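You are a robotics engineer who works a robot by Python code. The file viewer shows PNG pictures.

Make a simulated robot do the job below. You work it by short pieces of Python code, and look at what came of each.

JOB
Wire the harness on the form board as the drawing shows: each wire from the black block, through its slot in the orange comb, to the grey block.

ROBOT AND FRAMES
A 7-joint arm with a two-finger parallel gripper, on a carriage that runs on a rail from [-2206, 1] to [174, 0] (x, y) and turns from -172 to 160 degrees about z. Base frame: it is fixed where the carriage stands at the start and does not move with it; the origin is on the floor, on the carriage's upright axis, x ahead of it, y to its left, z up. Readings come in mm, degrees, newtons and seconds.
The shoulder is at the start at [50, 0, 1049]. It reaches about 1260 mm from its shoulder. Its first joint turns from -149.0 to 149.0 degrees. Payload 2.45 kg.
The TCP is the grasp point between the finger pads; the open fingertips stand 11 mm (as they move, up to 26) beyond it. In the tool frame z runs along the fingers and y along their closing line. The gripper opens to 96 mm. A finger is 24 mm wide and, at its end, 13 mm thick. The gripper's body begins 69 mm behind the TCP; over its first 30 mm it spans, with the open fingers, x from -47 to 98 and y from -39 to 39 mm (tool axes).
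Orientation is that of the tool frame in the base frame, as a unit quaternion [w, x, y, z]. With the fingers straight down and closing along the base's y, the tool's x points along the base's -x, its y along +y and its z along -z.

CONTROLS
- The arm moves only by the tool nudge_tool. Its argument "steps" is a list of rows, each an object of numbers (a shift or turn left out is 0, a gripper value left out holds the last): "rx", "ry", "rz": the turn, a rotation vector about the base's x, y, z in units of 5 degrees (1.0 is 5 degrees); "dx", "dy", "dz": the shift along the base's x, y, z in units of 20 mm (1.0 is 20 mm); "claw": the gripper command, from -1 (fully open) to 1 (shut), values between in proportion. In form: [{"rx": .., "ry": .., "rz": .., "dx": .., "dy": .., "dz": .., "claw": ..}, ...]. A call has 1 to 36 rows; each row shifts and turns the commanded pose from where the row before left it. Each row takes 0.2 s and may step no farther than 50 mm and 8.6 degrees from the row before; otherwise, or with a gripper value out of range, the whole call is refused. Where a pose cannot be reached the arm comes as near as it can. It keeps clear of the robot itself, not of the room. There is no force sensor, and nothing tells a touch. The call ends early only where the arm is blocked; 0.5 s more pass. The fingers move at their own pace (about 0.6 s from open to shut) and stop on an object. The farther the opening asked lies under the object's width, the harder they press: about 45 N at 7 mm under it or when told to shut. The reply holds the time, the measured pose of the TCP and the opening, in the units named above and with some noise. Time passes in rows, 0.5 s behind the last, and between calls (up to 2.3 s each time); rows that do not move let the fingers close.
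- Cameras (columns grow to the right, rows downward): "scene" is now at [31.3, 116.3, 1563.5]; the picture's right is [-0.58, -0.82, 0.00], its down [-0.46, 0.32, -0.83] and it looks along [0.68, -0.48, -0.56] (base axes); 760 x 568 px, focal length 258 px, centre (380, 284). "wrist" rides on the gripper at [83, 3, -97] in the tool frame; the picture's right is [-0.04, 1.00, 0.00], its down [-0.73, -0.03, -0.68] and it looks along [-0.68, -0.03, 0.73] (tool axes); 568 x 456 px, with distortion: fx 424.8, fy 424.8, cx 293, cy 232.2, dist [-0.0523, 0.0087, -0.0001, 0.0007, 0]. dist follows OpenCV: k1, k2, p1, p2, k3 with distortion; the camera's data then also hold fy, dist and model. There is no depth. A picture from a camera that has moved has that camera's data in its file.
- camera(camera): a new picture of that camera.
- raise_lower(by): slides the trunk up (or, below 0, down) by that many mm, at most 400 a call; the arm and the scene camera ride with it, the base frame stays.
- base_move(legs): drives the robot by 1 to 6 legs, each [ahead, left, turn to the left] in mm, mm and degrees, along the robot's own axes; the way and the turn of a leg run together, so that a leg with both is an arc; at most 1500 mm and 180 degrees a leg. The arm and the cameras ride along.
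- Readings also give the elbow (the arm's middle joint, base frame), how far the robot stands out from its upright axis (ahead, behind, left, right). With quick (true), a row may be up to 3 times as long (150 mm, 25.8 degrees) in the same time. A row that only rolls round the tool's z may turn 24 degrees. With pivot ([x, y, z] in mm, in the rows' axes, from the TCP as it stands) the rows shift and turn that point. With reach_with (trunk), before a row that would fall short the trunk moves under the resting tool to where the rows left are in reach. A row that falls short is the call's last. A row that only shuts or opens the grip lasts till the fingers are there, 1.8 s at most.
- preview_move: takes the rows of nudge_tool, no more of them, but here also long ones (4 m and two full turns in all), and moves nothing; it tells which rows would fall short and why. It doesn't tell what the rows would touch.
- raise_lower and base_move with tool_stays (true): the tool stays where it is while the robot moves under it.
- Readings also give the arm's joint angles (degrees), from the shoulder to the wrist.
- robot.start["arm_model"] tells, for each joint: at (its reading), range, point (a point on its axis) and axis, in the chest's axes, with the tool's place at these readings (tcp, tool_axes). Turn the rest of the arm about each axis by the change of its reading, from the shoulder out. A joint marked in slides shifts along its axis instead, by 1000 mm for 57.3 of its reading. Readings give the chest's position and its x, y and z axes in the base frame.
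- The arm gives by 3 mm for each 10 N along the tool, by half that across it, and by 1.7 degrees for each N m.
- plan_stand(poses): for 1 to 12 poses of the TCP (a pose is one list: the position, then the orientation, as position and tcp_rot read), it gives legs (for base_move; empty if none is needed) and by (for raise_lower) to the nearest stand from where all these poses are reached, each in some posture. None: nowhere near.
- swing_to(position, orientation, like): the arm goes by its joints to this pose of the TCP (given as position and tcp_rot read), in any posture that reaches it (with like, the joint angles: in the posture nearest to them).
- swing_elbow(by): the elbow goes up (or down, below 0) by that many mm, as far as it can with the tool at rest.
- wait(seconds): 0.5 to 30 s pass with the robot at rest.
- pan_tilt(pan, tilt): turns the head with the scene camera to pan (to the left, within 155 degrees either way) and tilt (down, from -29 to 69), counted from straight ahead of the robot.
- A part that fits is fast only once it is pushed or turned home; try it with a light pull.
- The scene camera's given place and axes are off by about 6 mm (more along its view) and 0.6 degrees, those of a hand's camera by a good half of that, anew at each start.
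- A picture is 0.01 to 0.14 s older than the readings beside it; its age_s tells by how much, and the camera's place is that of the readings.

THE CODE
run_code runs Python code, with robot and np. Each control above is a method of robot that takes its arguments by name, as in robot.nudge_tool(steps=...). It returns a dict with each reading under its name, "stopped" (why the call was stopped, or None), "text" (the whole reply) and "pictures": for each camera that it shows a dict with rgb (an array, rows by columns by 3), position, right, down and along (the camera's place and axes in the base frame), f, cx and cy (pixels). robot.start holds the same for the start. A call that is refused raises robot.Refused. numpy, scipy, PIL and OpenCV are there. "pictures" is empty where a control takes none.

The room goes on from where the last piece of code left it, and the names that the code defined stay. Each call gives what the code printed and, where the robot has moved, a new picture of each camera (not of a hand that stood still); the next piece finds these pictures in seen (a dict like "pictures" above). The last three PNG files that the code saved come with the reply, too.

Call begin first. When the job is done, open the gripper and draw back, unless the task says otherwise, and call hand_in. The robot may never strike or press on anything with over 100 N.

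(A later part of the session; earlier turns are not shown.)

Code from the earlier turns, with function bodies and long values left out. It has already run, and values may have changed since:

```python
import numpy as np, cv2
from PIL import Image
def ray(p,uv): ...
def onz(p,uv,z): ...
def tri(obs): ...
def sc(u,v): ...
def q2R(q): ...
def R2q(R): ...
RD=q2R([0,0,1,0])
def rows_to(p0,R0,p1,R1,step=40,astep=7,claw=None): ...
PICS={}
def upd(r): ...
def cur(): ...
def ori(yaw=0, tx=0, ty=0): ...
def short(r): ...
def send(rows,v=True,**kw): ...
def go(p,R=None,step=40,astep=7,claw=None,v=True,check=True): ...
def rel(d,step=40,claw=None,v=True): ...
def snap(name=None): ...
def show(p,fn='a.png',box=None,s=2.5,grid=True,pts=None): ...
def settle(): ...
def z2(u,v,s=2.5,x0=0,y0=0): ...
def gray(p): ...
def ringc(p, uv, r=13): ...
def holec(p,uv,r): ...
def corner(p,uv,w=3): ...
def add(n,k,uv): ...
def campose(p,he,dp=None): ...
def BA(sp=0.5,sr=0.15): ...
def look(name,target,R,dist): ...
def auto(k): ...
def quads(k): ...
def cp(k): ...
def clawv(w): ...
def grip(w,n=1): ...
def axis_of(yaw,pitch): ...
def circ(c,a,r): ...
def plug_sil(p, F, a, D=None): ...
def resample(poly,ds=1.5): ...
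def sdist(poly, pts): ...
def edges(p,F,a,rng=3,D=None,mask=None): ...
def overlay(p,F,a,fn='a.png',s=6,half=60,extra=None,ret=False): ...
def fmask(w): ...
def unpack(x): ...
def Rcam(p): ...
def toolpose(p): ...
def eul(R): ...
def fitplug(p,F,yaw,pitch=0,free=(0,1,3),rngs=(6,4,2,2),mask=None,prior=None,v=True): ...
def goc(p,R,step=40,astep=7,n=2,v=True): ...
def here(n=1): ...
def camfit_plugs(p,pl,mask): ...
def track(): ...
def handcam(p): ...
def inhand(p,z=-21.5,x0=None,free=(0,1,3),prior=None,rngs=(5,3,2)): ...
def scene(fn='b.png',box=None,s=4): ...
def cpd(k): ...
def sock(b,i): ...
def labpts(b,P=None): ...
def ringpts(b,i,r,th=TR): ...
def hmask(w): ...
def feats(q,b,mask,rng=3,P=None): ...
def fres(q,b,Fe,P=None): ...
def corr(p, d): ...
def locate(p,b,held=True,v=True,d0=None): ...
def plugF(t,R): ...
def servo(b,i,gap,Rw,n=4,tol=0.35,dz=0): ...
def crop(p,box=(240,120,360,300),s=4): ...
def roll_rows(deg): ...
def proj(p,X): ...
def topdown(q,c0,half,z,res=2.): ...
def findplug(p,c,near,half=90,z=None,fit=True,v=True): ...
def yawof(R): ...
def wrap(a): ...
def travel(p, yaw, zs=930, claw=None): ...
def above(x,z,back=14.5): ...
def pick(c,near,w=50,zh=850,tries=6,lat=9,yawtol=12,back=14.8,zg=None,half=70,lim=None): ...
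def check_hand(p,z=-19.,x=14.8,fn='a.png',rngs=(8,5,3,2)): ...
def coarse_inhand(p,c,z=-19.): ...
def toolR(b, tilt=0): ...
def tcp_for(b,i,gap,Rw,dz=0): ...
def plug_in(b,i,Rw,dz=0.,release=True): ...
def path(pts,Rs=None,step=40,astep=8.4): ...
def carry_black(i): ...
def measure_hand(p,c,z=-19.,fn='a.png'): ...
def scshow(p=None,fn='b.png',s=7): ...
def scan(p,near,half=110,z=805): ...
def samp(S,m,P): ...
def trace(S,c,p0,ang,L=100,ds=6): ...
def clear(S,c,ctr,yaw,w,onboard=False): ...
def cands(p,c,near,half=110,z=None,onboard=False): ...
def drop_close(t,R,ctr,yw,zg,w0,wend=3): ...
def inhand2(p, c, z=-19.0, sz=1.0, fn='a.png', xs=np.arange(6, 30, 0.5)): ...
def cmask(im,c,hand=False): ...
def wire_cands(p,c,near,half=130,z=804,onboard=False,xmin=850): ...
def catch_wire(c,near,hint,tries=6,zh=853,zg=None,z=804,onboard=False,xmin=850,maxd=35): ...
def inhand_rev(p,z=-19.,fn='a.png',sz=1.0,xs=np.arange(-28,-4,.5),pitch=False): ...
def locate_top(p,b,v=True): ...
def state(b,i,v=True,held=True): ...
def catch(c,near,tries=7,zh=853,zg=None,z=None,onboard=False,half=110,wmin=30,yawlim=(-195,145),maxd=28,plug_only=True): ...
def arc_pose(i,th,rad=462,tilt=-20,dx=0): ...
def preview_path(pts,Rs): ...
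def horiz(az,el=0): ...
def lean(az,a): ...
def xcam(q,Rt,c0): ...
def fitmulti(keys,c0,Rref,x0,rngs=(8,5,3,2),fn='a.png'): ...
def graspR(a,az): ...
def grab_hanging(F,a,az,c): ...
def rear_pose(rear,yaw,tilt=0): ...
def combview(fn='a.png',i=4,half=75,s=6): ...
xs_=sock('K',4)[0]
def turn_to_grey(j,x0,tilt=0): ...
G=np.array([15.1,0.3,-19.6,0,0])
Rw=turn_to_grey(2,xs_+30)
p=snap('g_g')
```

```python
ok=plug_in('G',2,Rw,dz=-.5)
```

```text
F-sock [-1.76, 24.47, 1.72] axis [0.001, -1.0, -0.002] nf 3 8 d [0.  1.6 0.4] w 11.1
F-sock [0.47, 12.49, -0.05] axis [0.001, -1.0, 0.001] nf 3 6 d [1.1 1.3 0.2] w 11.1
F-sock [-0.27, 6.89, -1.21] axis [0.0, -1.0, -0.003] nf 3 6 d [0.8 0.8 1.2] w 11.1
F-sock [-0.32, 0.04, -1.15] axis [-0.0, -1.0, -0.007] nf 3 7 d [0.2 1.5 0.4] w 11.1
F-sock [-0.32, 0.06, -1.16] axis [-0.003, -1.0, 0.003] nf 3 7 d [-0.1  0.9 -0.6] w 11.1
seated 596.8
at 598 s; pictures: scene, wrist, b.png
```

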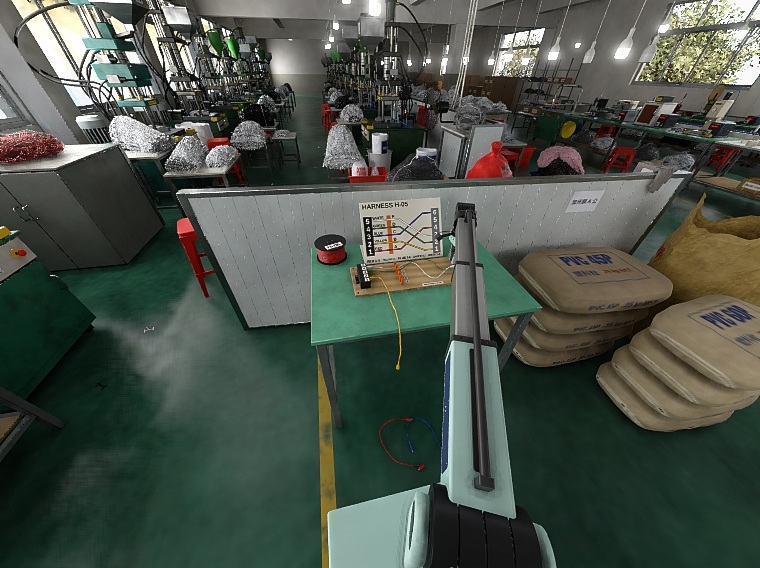

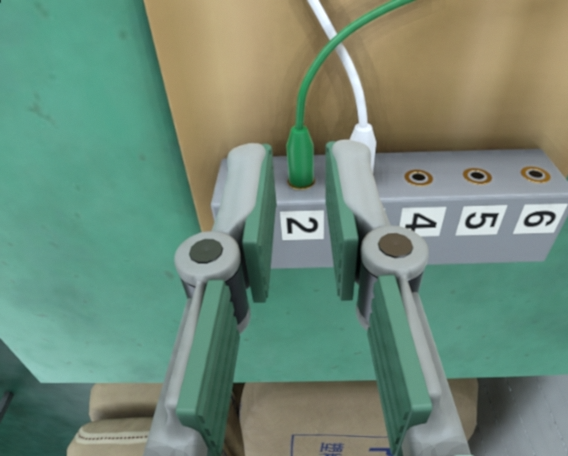

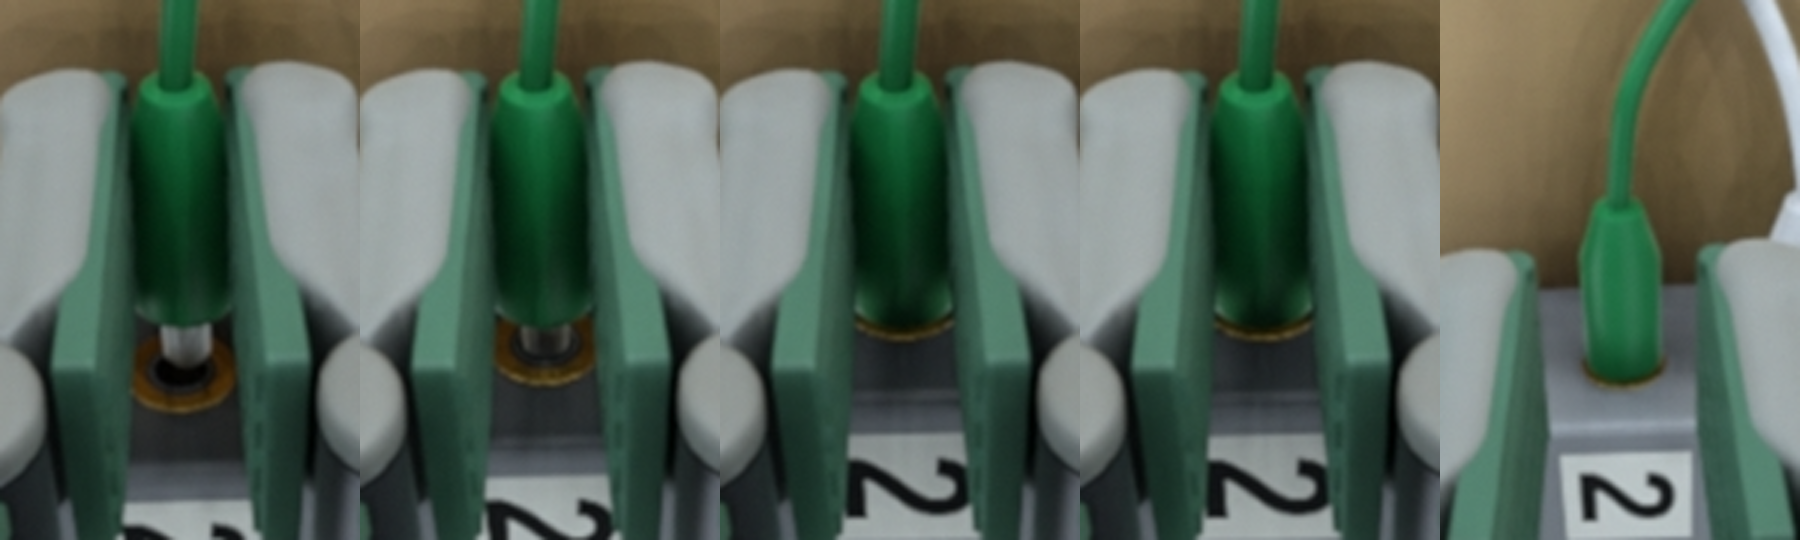

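```python
def hang_views(c1,pref,az1=35,az2=68,first=None):
    Ra,Rb=lean(az1,90),lean(az2,90);f1,s1=Ra.apply([0,0,1]),Ra.apply([0,1,0]);f2,s2=Rb.apply([0,0,1]),Rb.apply([0,1,0])
    V=[(c1-f1*72+s1*15,Ra),(c1-f1*60-s1*18+[0,0,8],Ra),(c1-f2*62+s2*12,Rb)]
    first=first or [];txt=preview_path(*zip(*(first+V)));print(txt)
    if 'every row' not in txt: return None
    if first: path(*zip(*first),step=40)
    for j,(t_,R_) in enumerate(V):
        send(rows_to(*cur(),t_,R_,18,5,claw=clawv(70)),v=False);settle();snap(pref+str(j))
    Image.fromarray(np.hstack([PICS[pref+str(j)]['rgb'] for j in range(3)])).save('b.png');return Ra
c1=np.array([779,-57,612.])
first=[([1000,-330,950],ori(-115)),([800,-300,950],ori(-140)),([750,-240,850],lean(40,45)),([735,-170,720],lean(40,90)),([730,-130,630],lean(40,90))]
Ra=hang_views(c1,'yh',az1=42,az2=72,first=first)
```

```text
every row is in reach
pos [730.4, -130.5, 630.8] q [-0.242, 0.665, 0.242, 0.664] w 16.8 j [38.2, 46.2, 4.1, 4.1, 98.2, -81.4, 45.7] stopped None
at 615 s; pictures: scene, wrist, b.png
```

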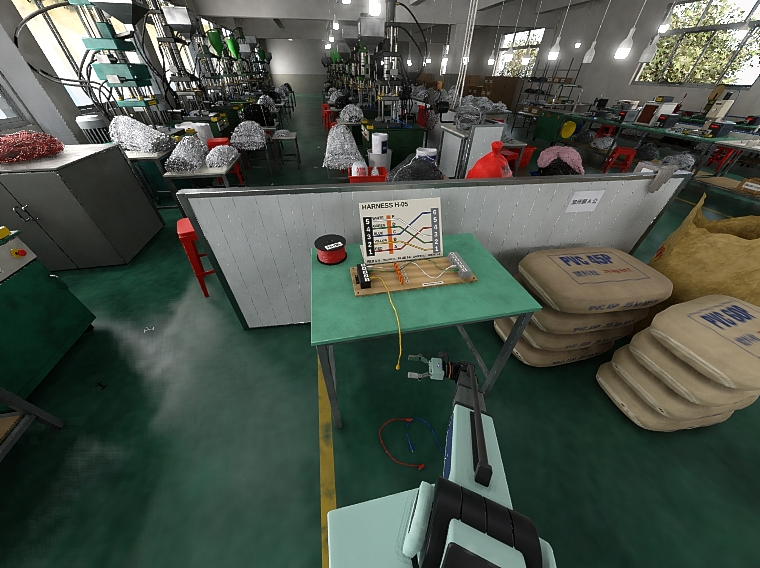

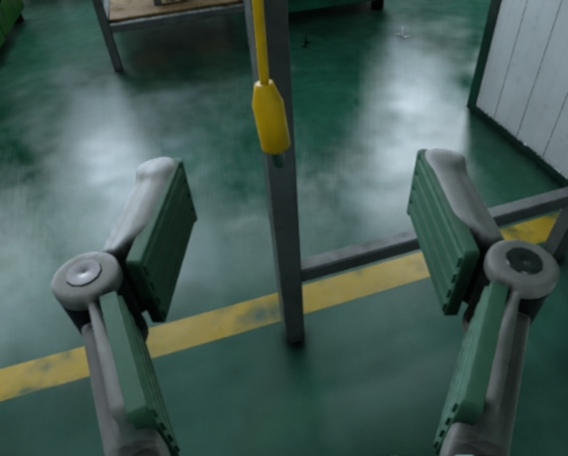

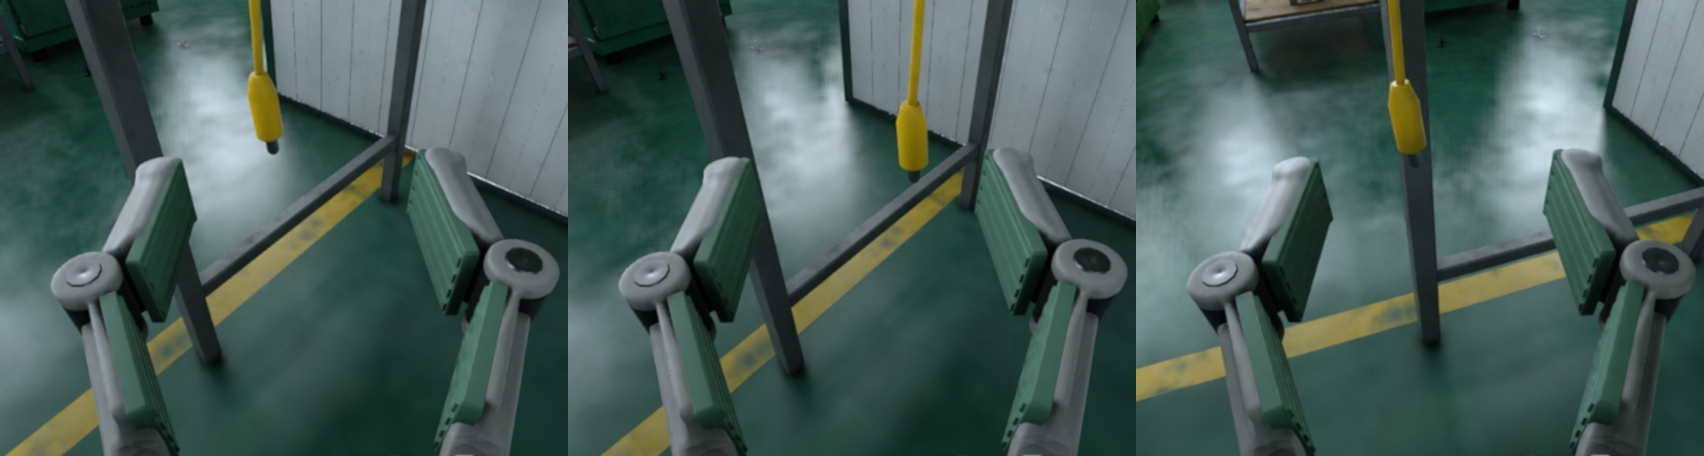

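```python
def hang_fit(pref,tips,rears,Rref):
    keys=[pref+str(j) for j in range(3)]
    tip=tri([(cp(k),u) for k,u in zip(keys,tips)]);rear=tri([(cp(k),u) for k,u in zip(keys,rears)]);print(tip,rear)
    c=(tip[0]+rear[0])/2;Rt=RD*Rref.inv();a0=Rt.apply(tip[0]-rear[0]);a0/=np.linalg.norm(a0)
    F,a=fitmulti(keys,c,Rref,np.r_[Rt.apply(tip[0]-c)-a0*7.5,np.degrees(np.arctan2(a0[1],a0[0])),np.degrees(np.arcsin(a0[2]))],rngs=(6,4,3,2));print(F,np.round(a,3).tolist());return F,a
Fh,ah=hang_fit('yh',[(272.5,149),(346,177),(278,162)],[(258,74),(345,102),(264,83)],Ra)
```

```text
(array([781.5, -56.1, 591.8]), [array([ 0.2, -0.1]), array([-0.2,  0.2]), array([-0. , -0.1])]) (array([778.7, -55.1, 627.4]), [array([ 1.5, -0.5]), array([-1.2,  1.1]), array([-0.4, -0.7])])
[8.3, 0.93, 1.97, 5.48, -1.62, -0.09, 0.01, -0.01, -0.06, 0.67, 0.04, 0.18, -1.64, -0.03] rms 0.89
[779.2 -57.6 601.3] [0.085, -0.052, -0.995]
at 615 s; pictures: a.png
```

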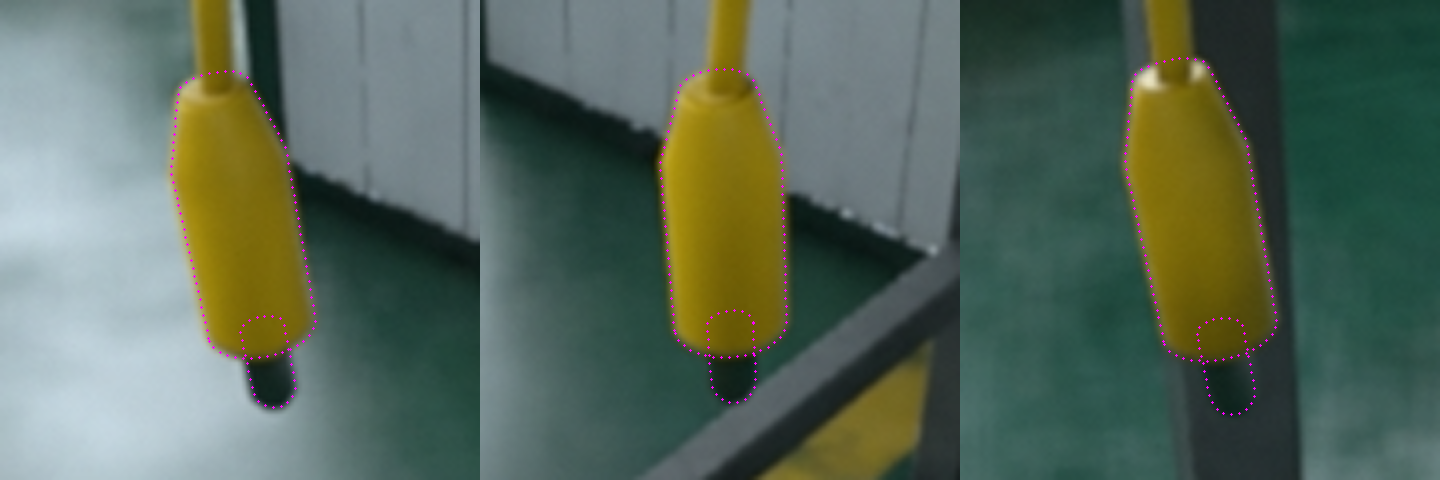

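```python
g=grab_hanging(np.array([780.7,-56.1,599.6]),ah,55,'yellow')
g0=inhand(PICS['hgrip'],x0=np.array([15,0.27,-19.,0,0]),free=(0,1,3),rngs=(4,2))
```

```text
every row is in reach
pos [747.7, -99.5, 614.8] q [-0.297, 0.608, 0.355, 0.645] w 70.0 j [34.6, 48.2, 5.6, 5.6, 90.7, -90.0, 42.5] stopped None
expected [ 15.5   0.  -19.1]
plug [17.23, 0.0, -19.03, 0.01, 0.0] n 120 18 rms 0.73
pos [769.0, -71.2, 614.2] q [-0.296, 0.607, 0.356, 0.646] w 12.0 j [30.5, 48.4, 5.7, 5.7, 93.4, -87.0, 42.6] stopped None
coarse 15.0 0.65
plug [14.92, 0.12, -18.7, 0.28, 0.0] n 42 19 rms 1.36
plug [15.16, 0.14, -19.0, 0.29, 0.0] n 41 19 rms 1.36
at 628 s; pictures: scene, wrist, c.png, a.png
```

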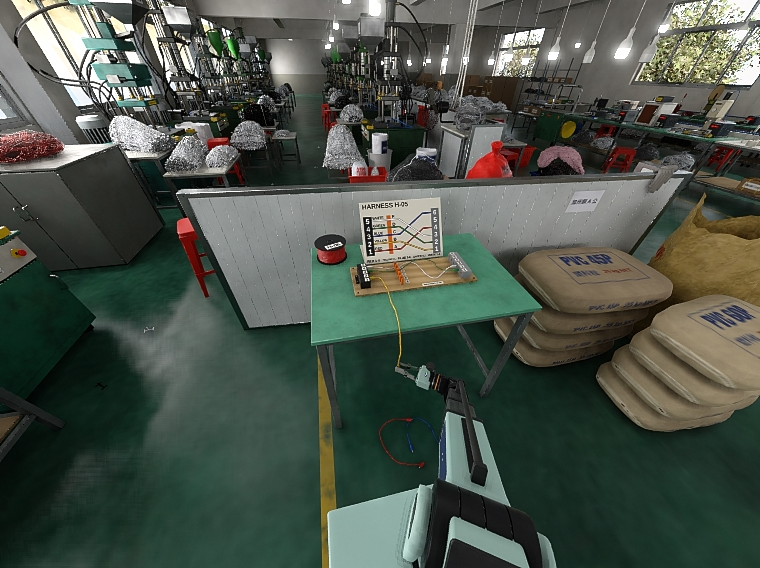

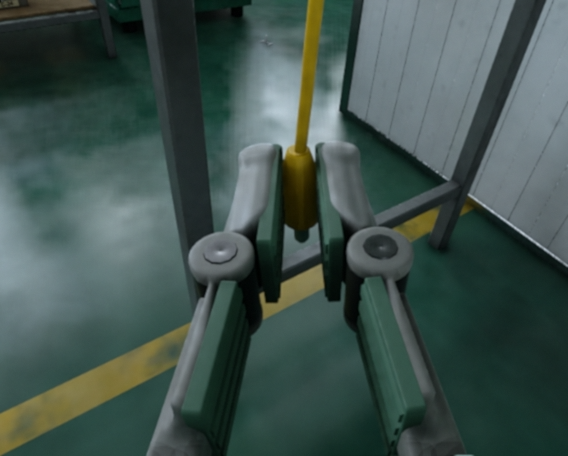

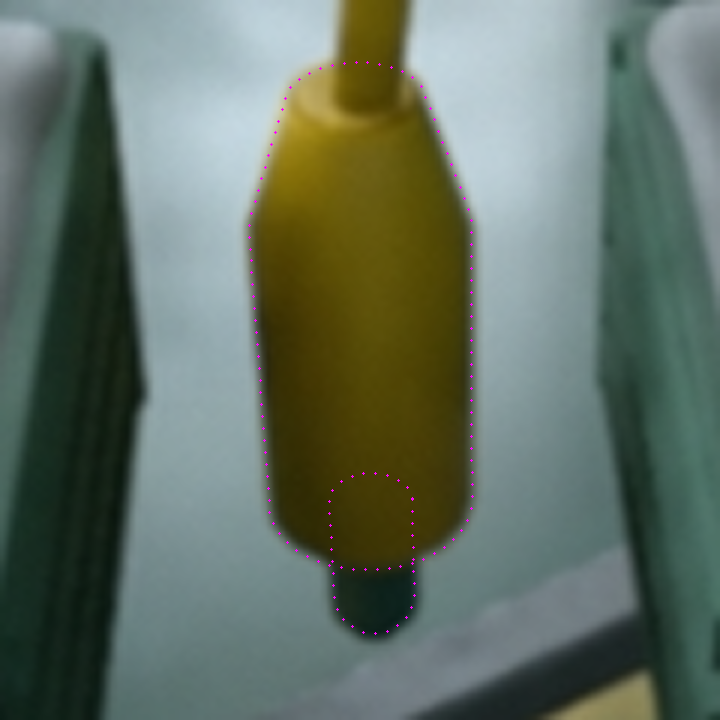

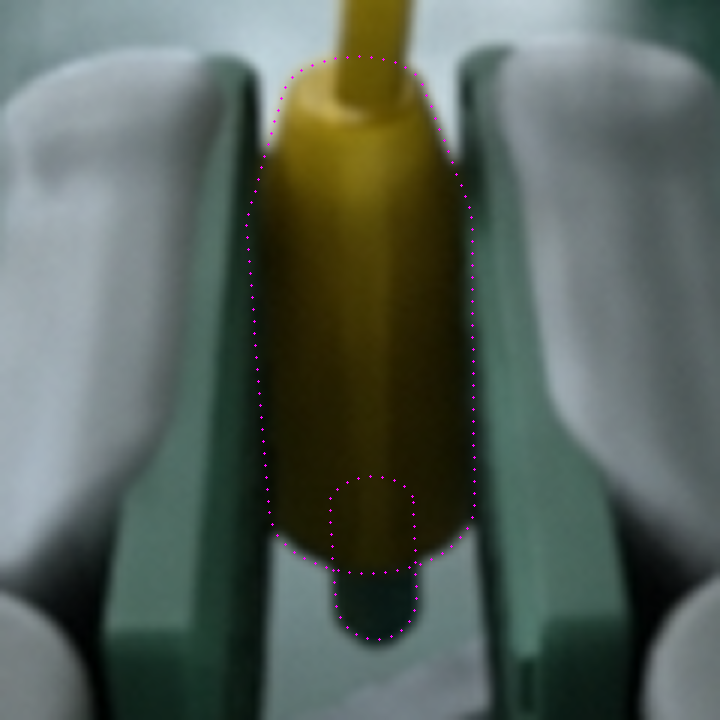

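```python
G=np.array([15.1,0.25,-19.0,0,0])
xs_=sock('K',2)[0]
P=[([760,-130,660],lean(55,90)),([760,-195,760],lean(55,80)),([765,-215,850],lean(50,45)),([800,-225,950],ori(-130)),([920,-240,1100],ori(-90,ty=-8)),([1020,-240,1200],ori(-30,ty=-15)),rear_pose([xs_,-245,1205],40,-18),rear_pose([xs_+20,-250,1205],90,-20)]
txt=preview_path(*zip(*P));print(txt)
if 'every row' in txt:
    path(*zip(*P),step=25,astep=7);upd(robot.wait(seconds=1.5));combview('a.png',2)
    path(*zip(*[rear_pose([xs_+20,-310,1160],90,-20)]),step=14);settle();combview('b.png',2)
```

```text
every row is in reach
pos [1123.4, -239.0, 1221.4] q [-0.123, 0.697, -0.695, 0.124] w 12.0 j [16.1, 113.7, 13.8, 13.8, 5.5, -94.3, -105.0] stopped None
pos [1123.7, -298.2, 1181.1] q [-0.124, 0.697, -0.695, 0.123] w 12.0 j [19.8, 110.8, 13.8, 13.8, 6.7, -91.8, -108.6] stopped None
at 651 s; pictures: scene, wrist, a.png, b.png
```

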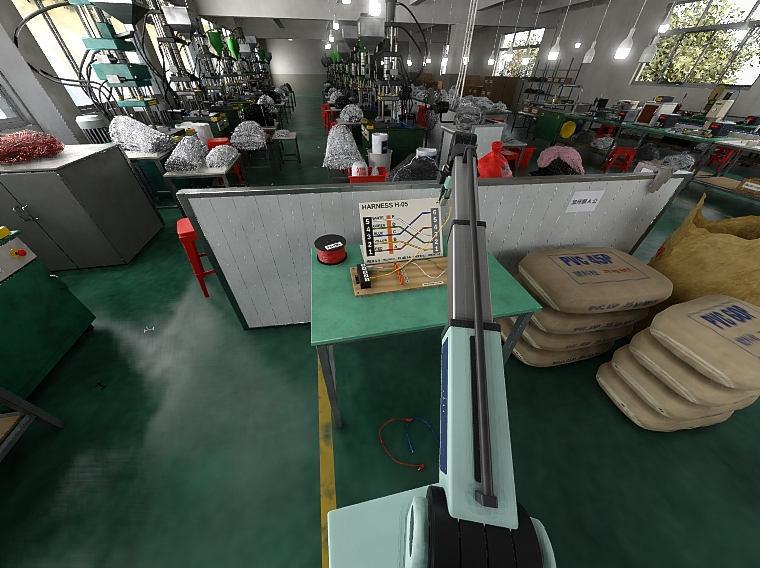

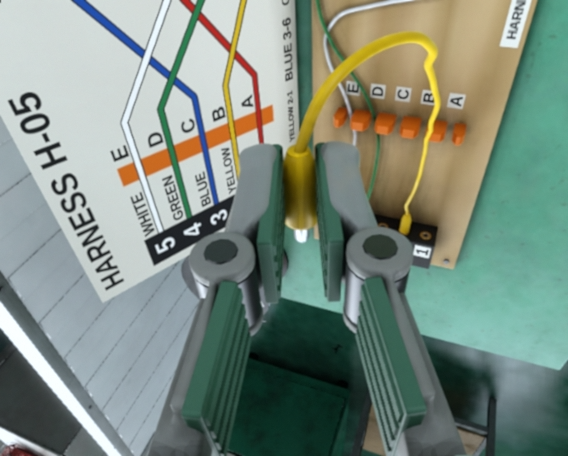

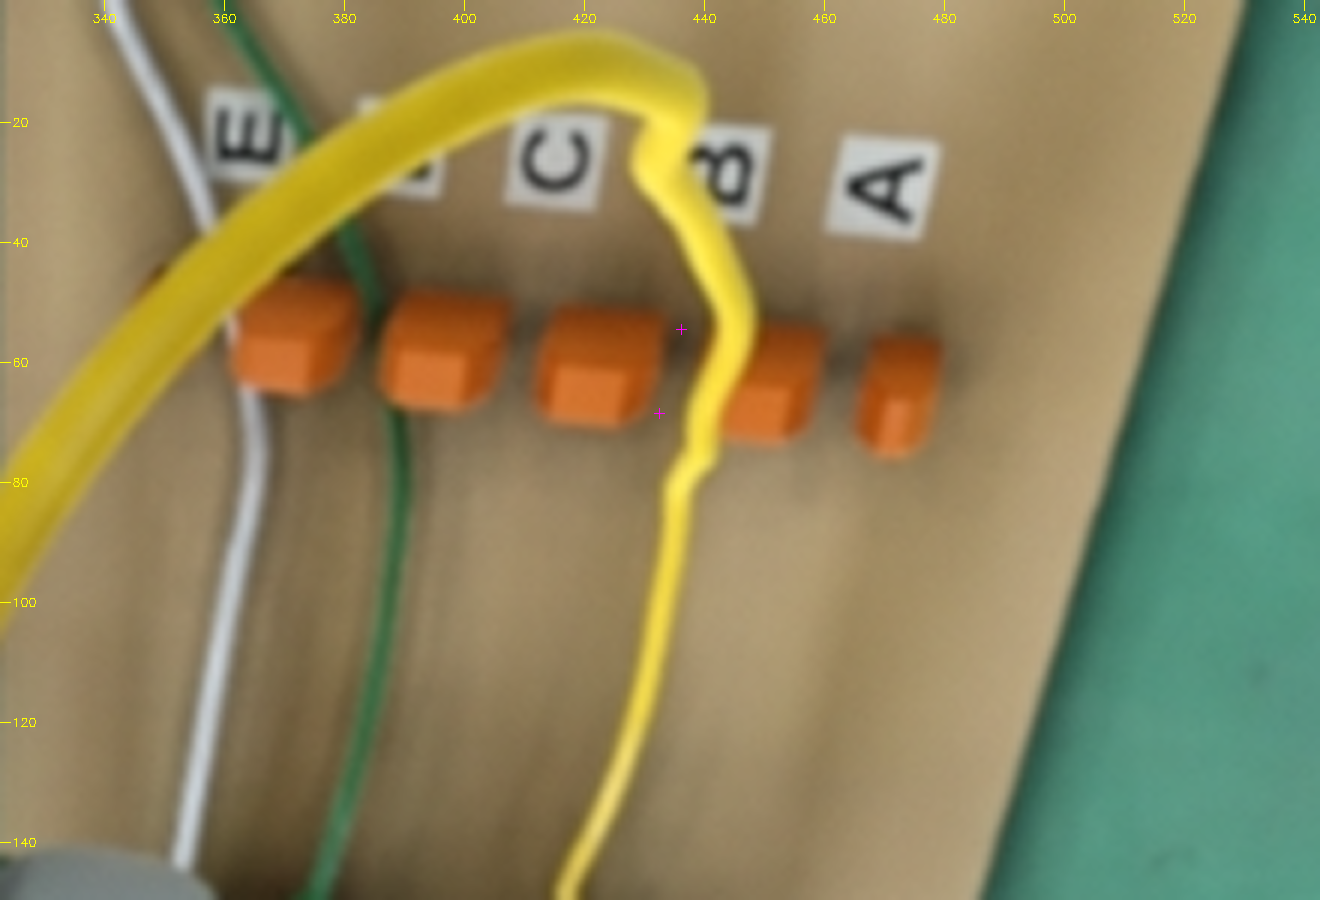

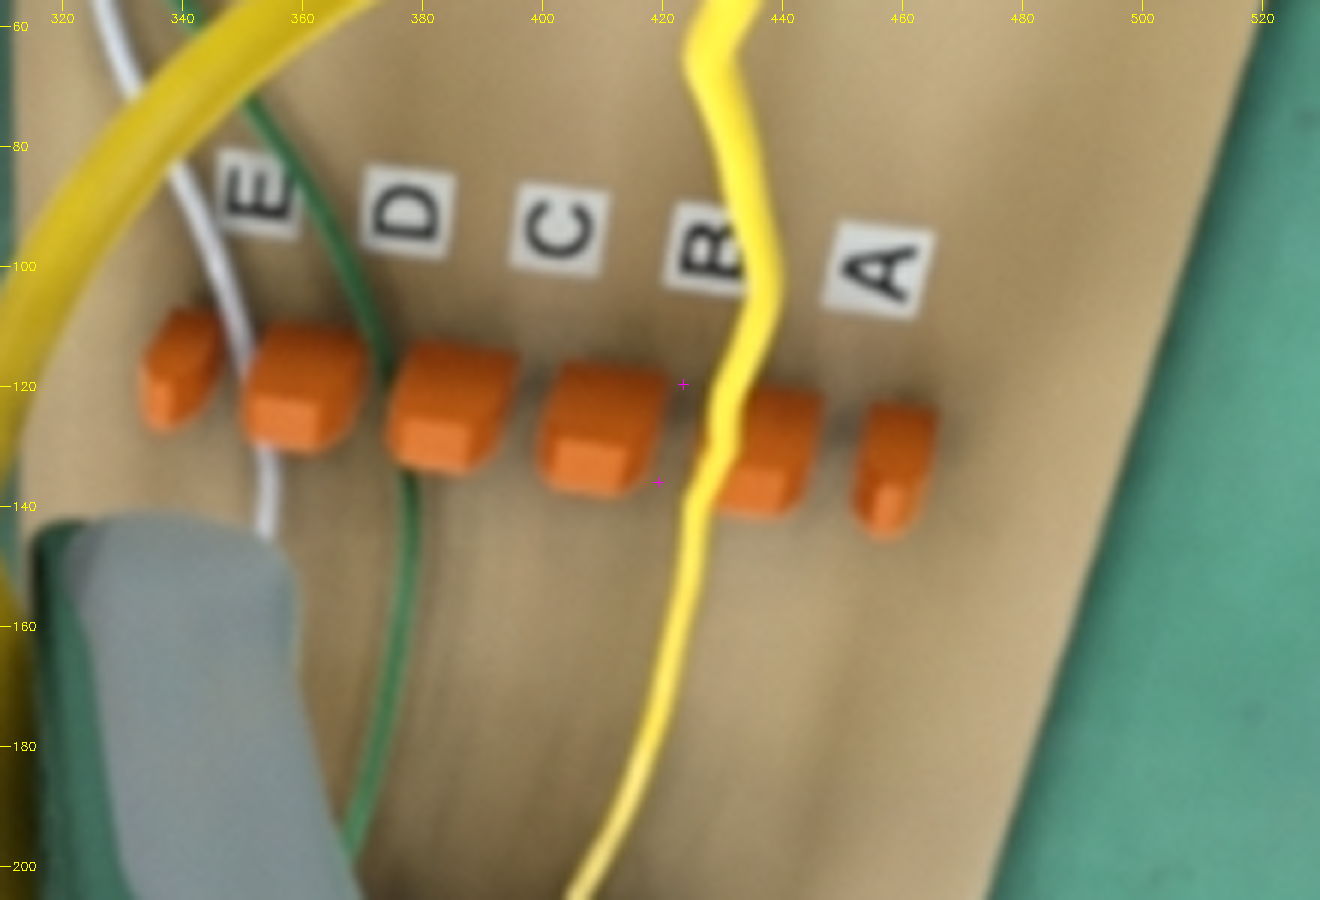

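```python
path(*zip(*[rear_pose([xs_+52,-345,1112],90,-26)]),step=10,astep=3);settle();combview('a.png',2)
path(*zip(*[rear_pose([xs_+52,-352,1080],90,-26)]),step=8);settle();combview('b.png',2)
```

```text
pos [1155.6, -333.0, 1128.2] q [0.16, -0.689, 0.69, -0.156] w 11.6 j [21.7, 106.9, 13.9, 13.9, 9.6, -82.9, -110.7] stopped None
pos [1154.0, -338.0, 1097.5] q [0.16, -0.689, 0.689, -0.157] w 11.6 j [22.1, 105.1, 13.6, 13.6, 9.8, -81.1, -111.4] stopped None
at 661 s; pictures: scene, wrist, a.png, b.png
```

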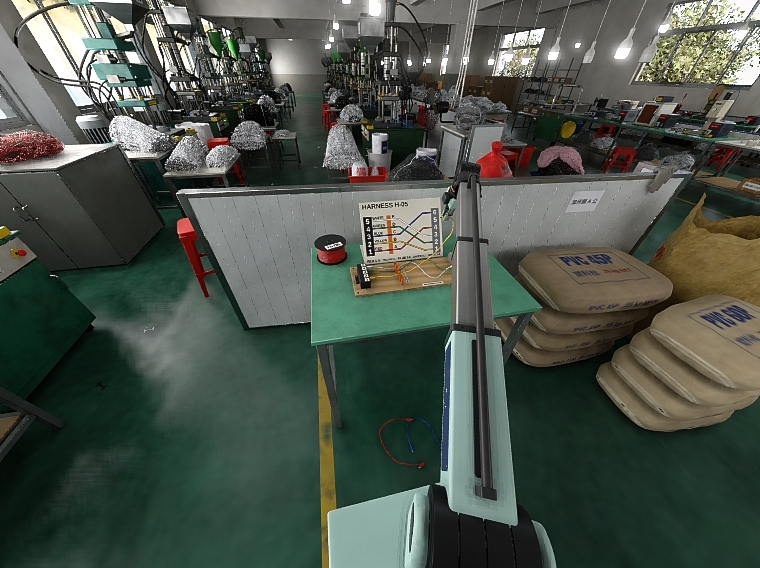

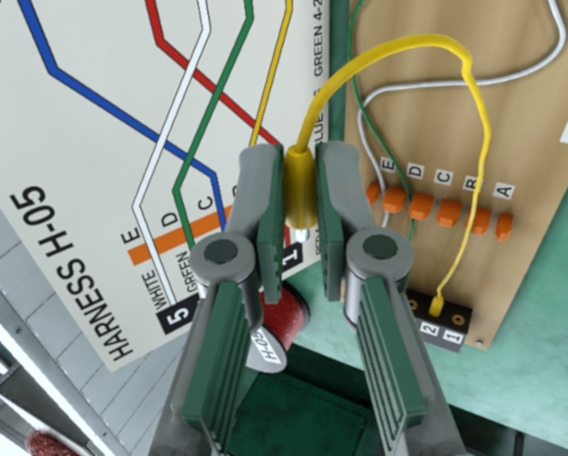

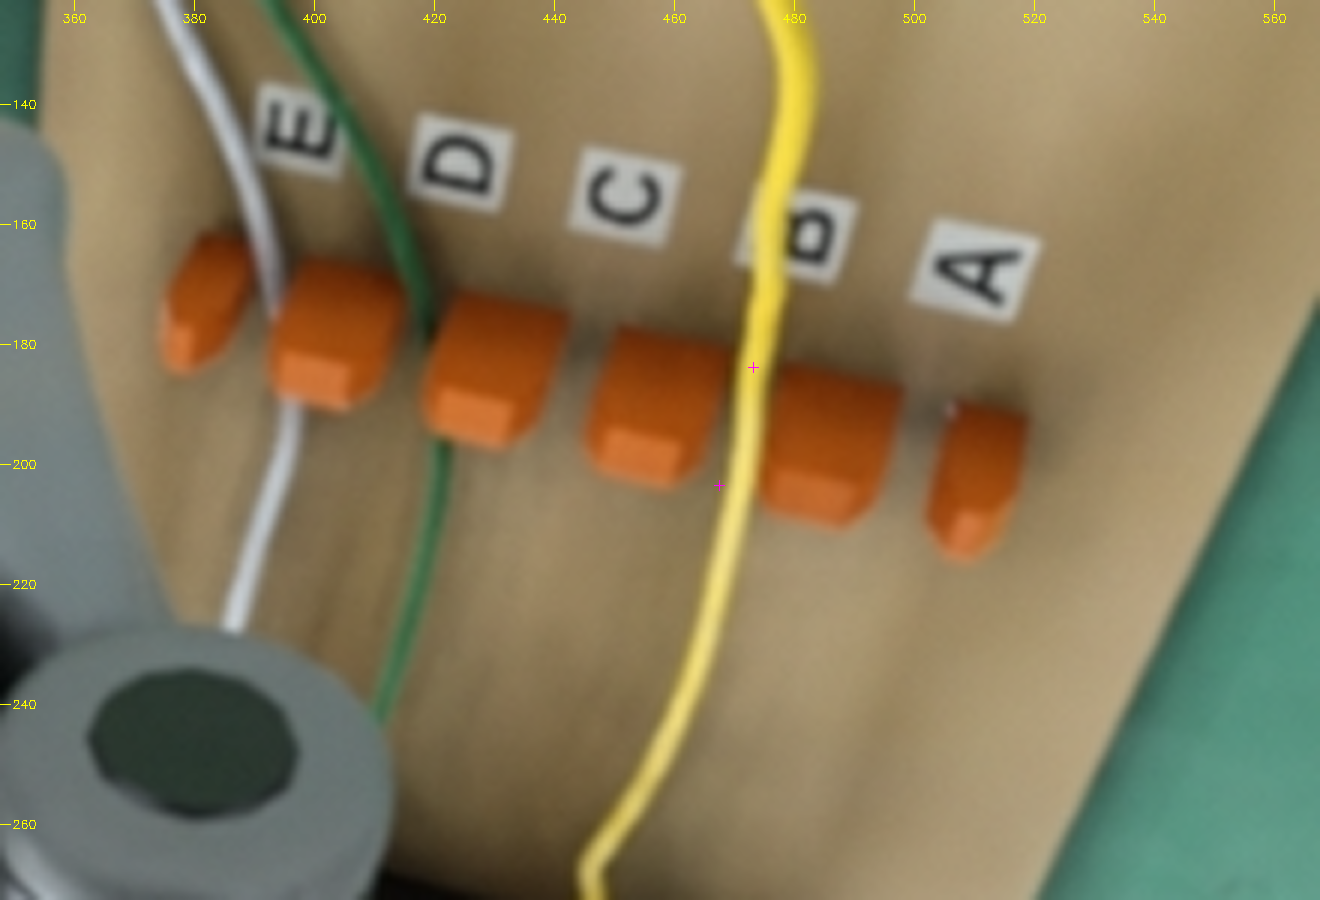

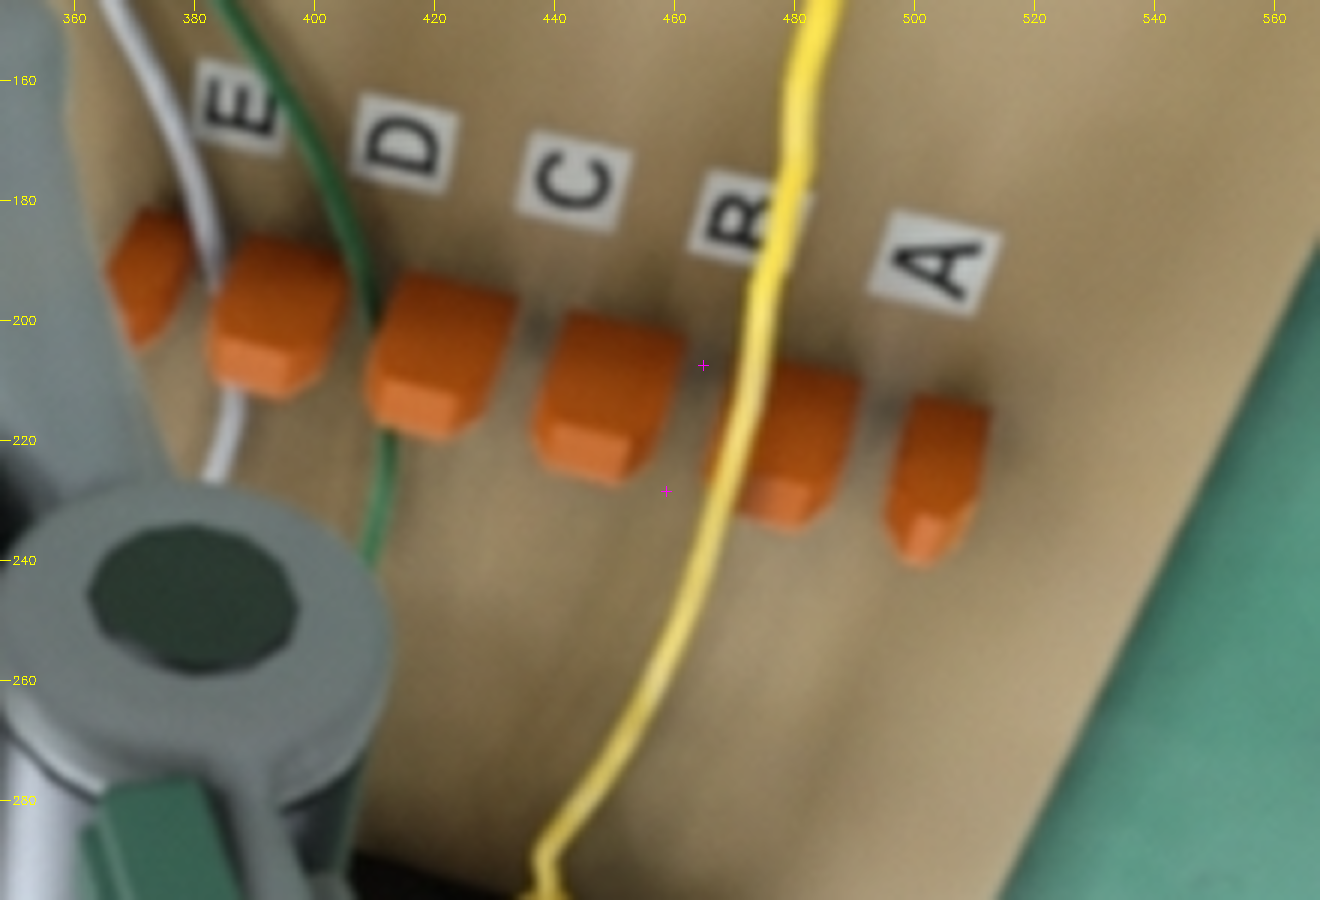

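```python
path(*zip(*[rear_pose([xs_+82,-348,1100],90,-24),rear_pose([xs_+84,-352,1075],90,-24)]),step=7);settle();combview('a.png',2)
path(*zip(*[rear_pose([xs_+84,-356,1045],90,-24)]),step=7);settle();combview('b.png',2)
```

```text
pos [1187.2, -341.7, 1091.6] q [0.145, -0.691, 0.692, -0.15] w 11.6 j [21.2, 104.4, 14.6, 14.6, 8.2, -81.7, -110.7] stopped None
pos [1187.2, -343.9, 1065.3] q [0.146, -0.691, 0.693, -0.144] w 11.6 j [21.4, 102.8, 14.5, 14.5, 8.7, -80.7, -111.0] stopped None
at 671 s; pictures: scene, wrist, a.png, b.png
```

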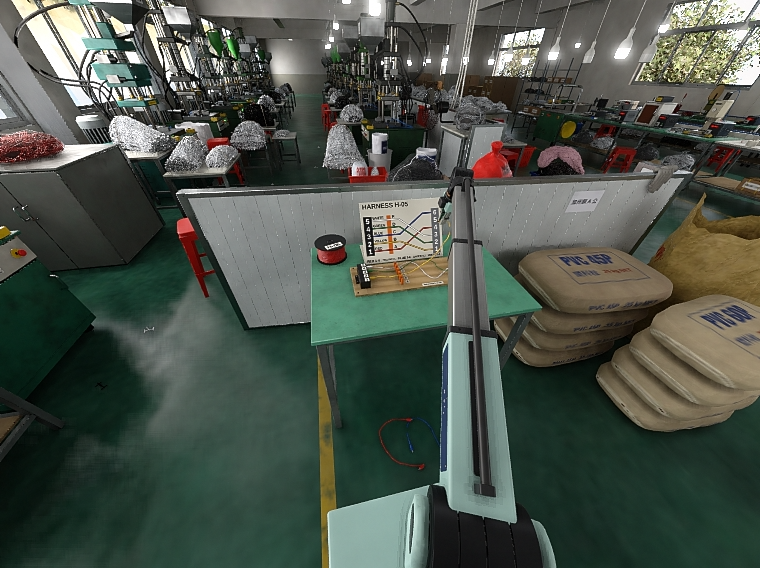

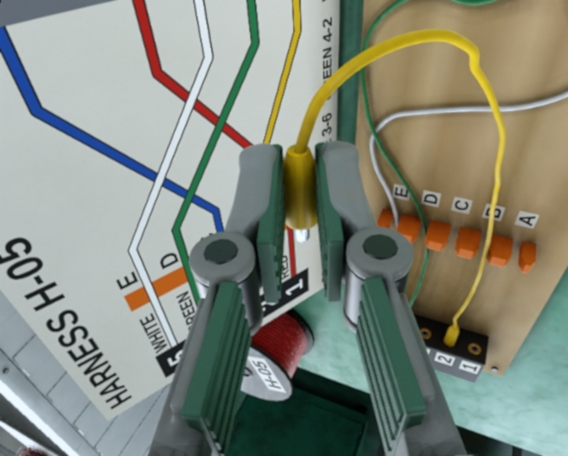

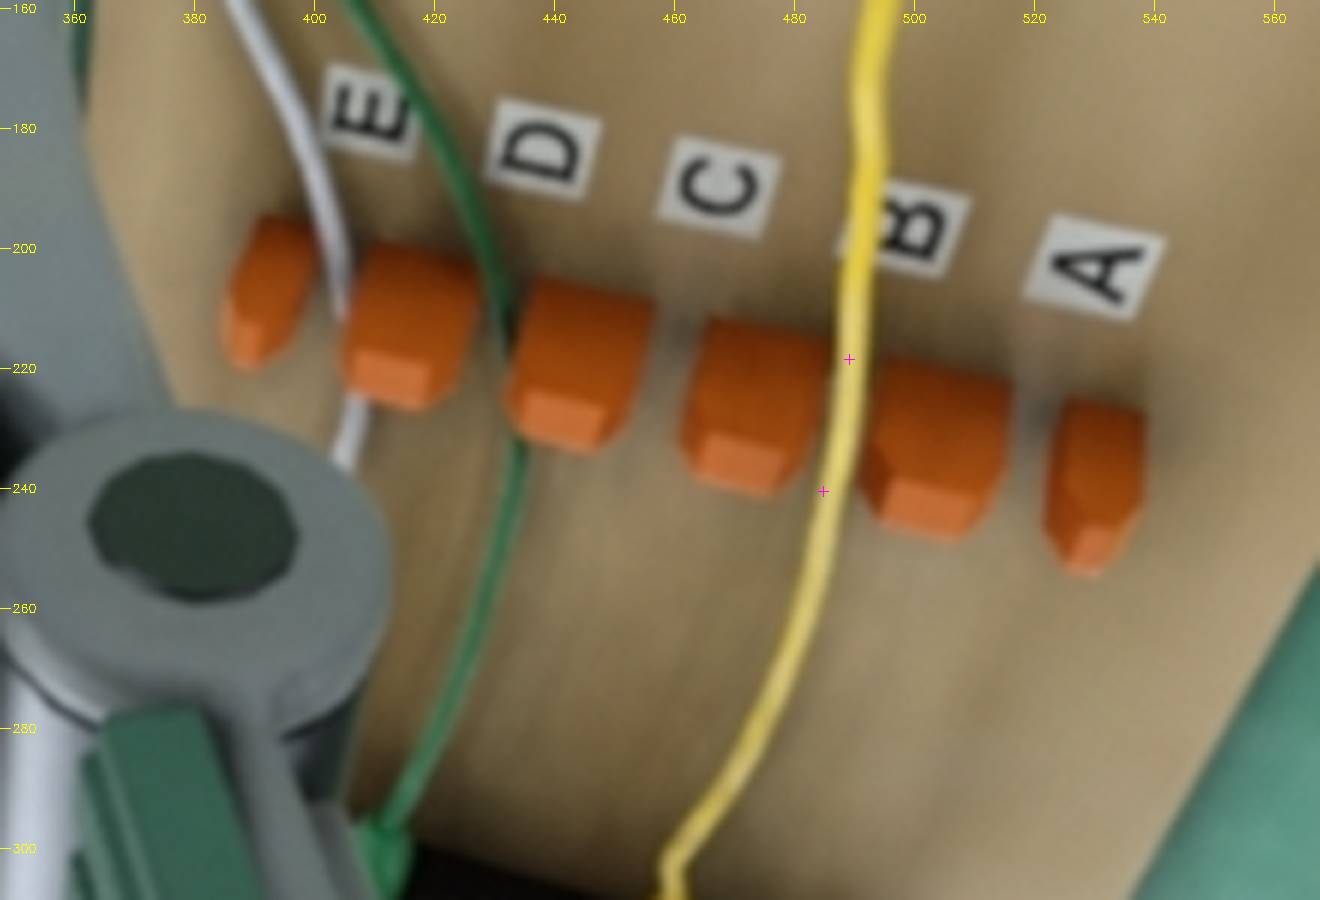

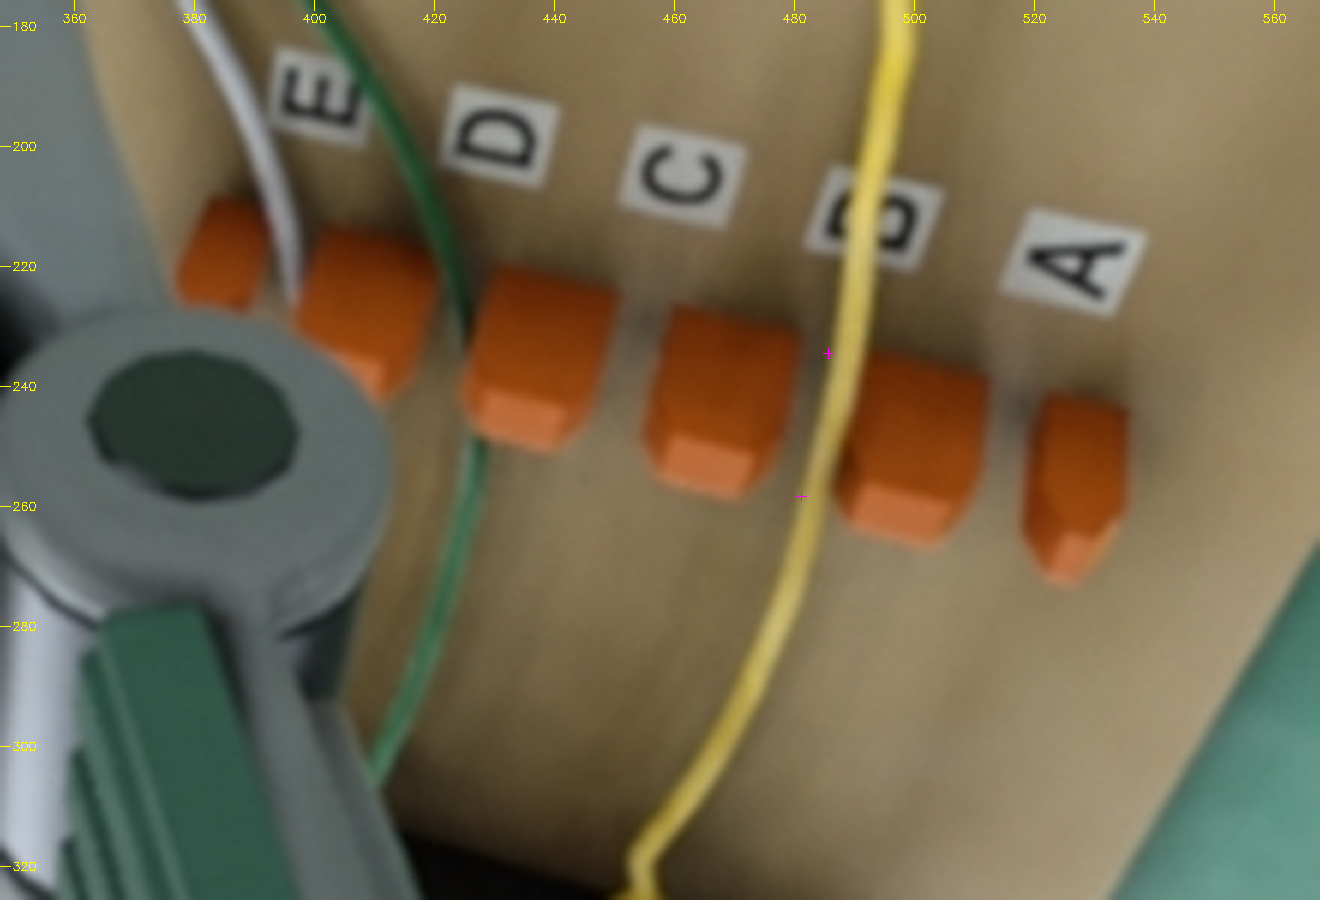

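```python
path(*zip(*[rear_pose([xs_+86,-360,1005],90,-24),rear_pose([xs_+70,-365,960],90,-26)]),step=9);settle();combview('a.png',2)
scshow(robot.camera(camera='scene')['pictures']['scene'],'c.png')
```

```text
pos [1172.6, -350.9, 976.1] q [0.16, -0.689, 0.689, -0.16] w 11.6 j [22.4, 97.6, 13.5, 13.5, 10.1, -73.4, -113.1] stopped None
at 680 s; pictures: scene, wrist, a.png, c.png
```

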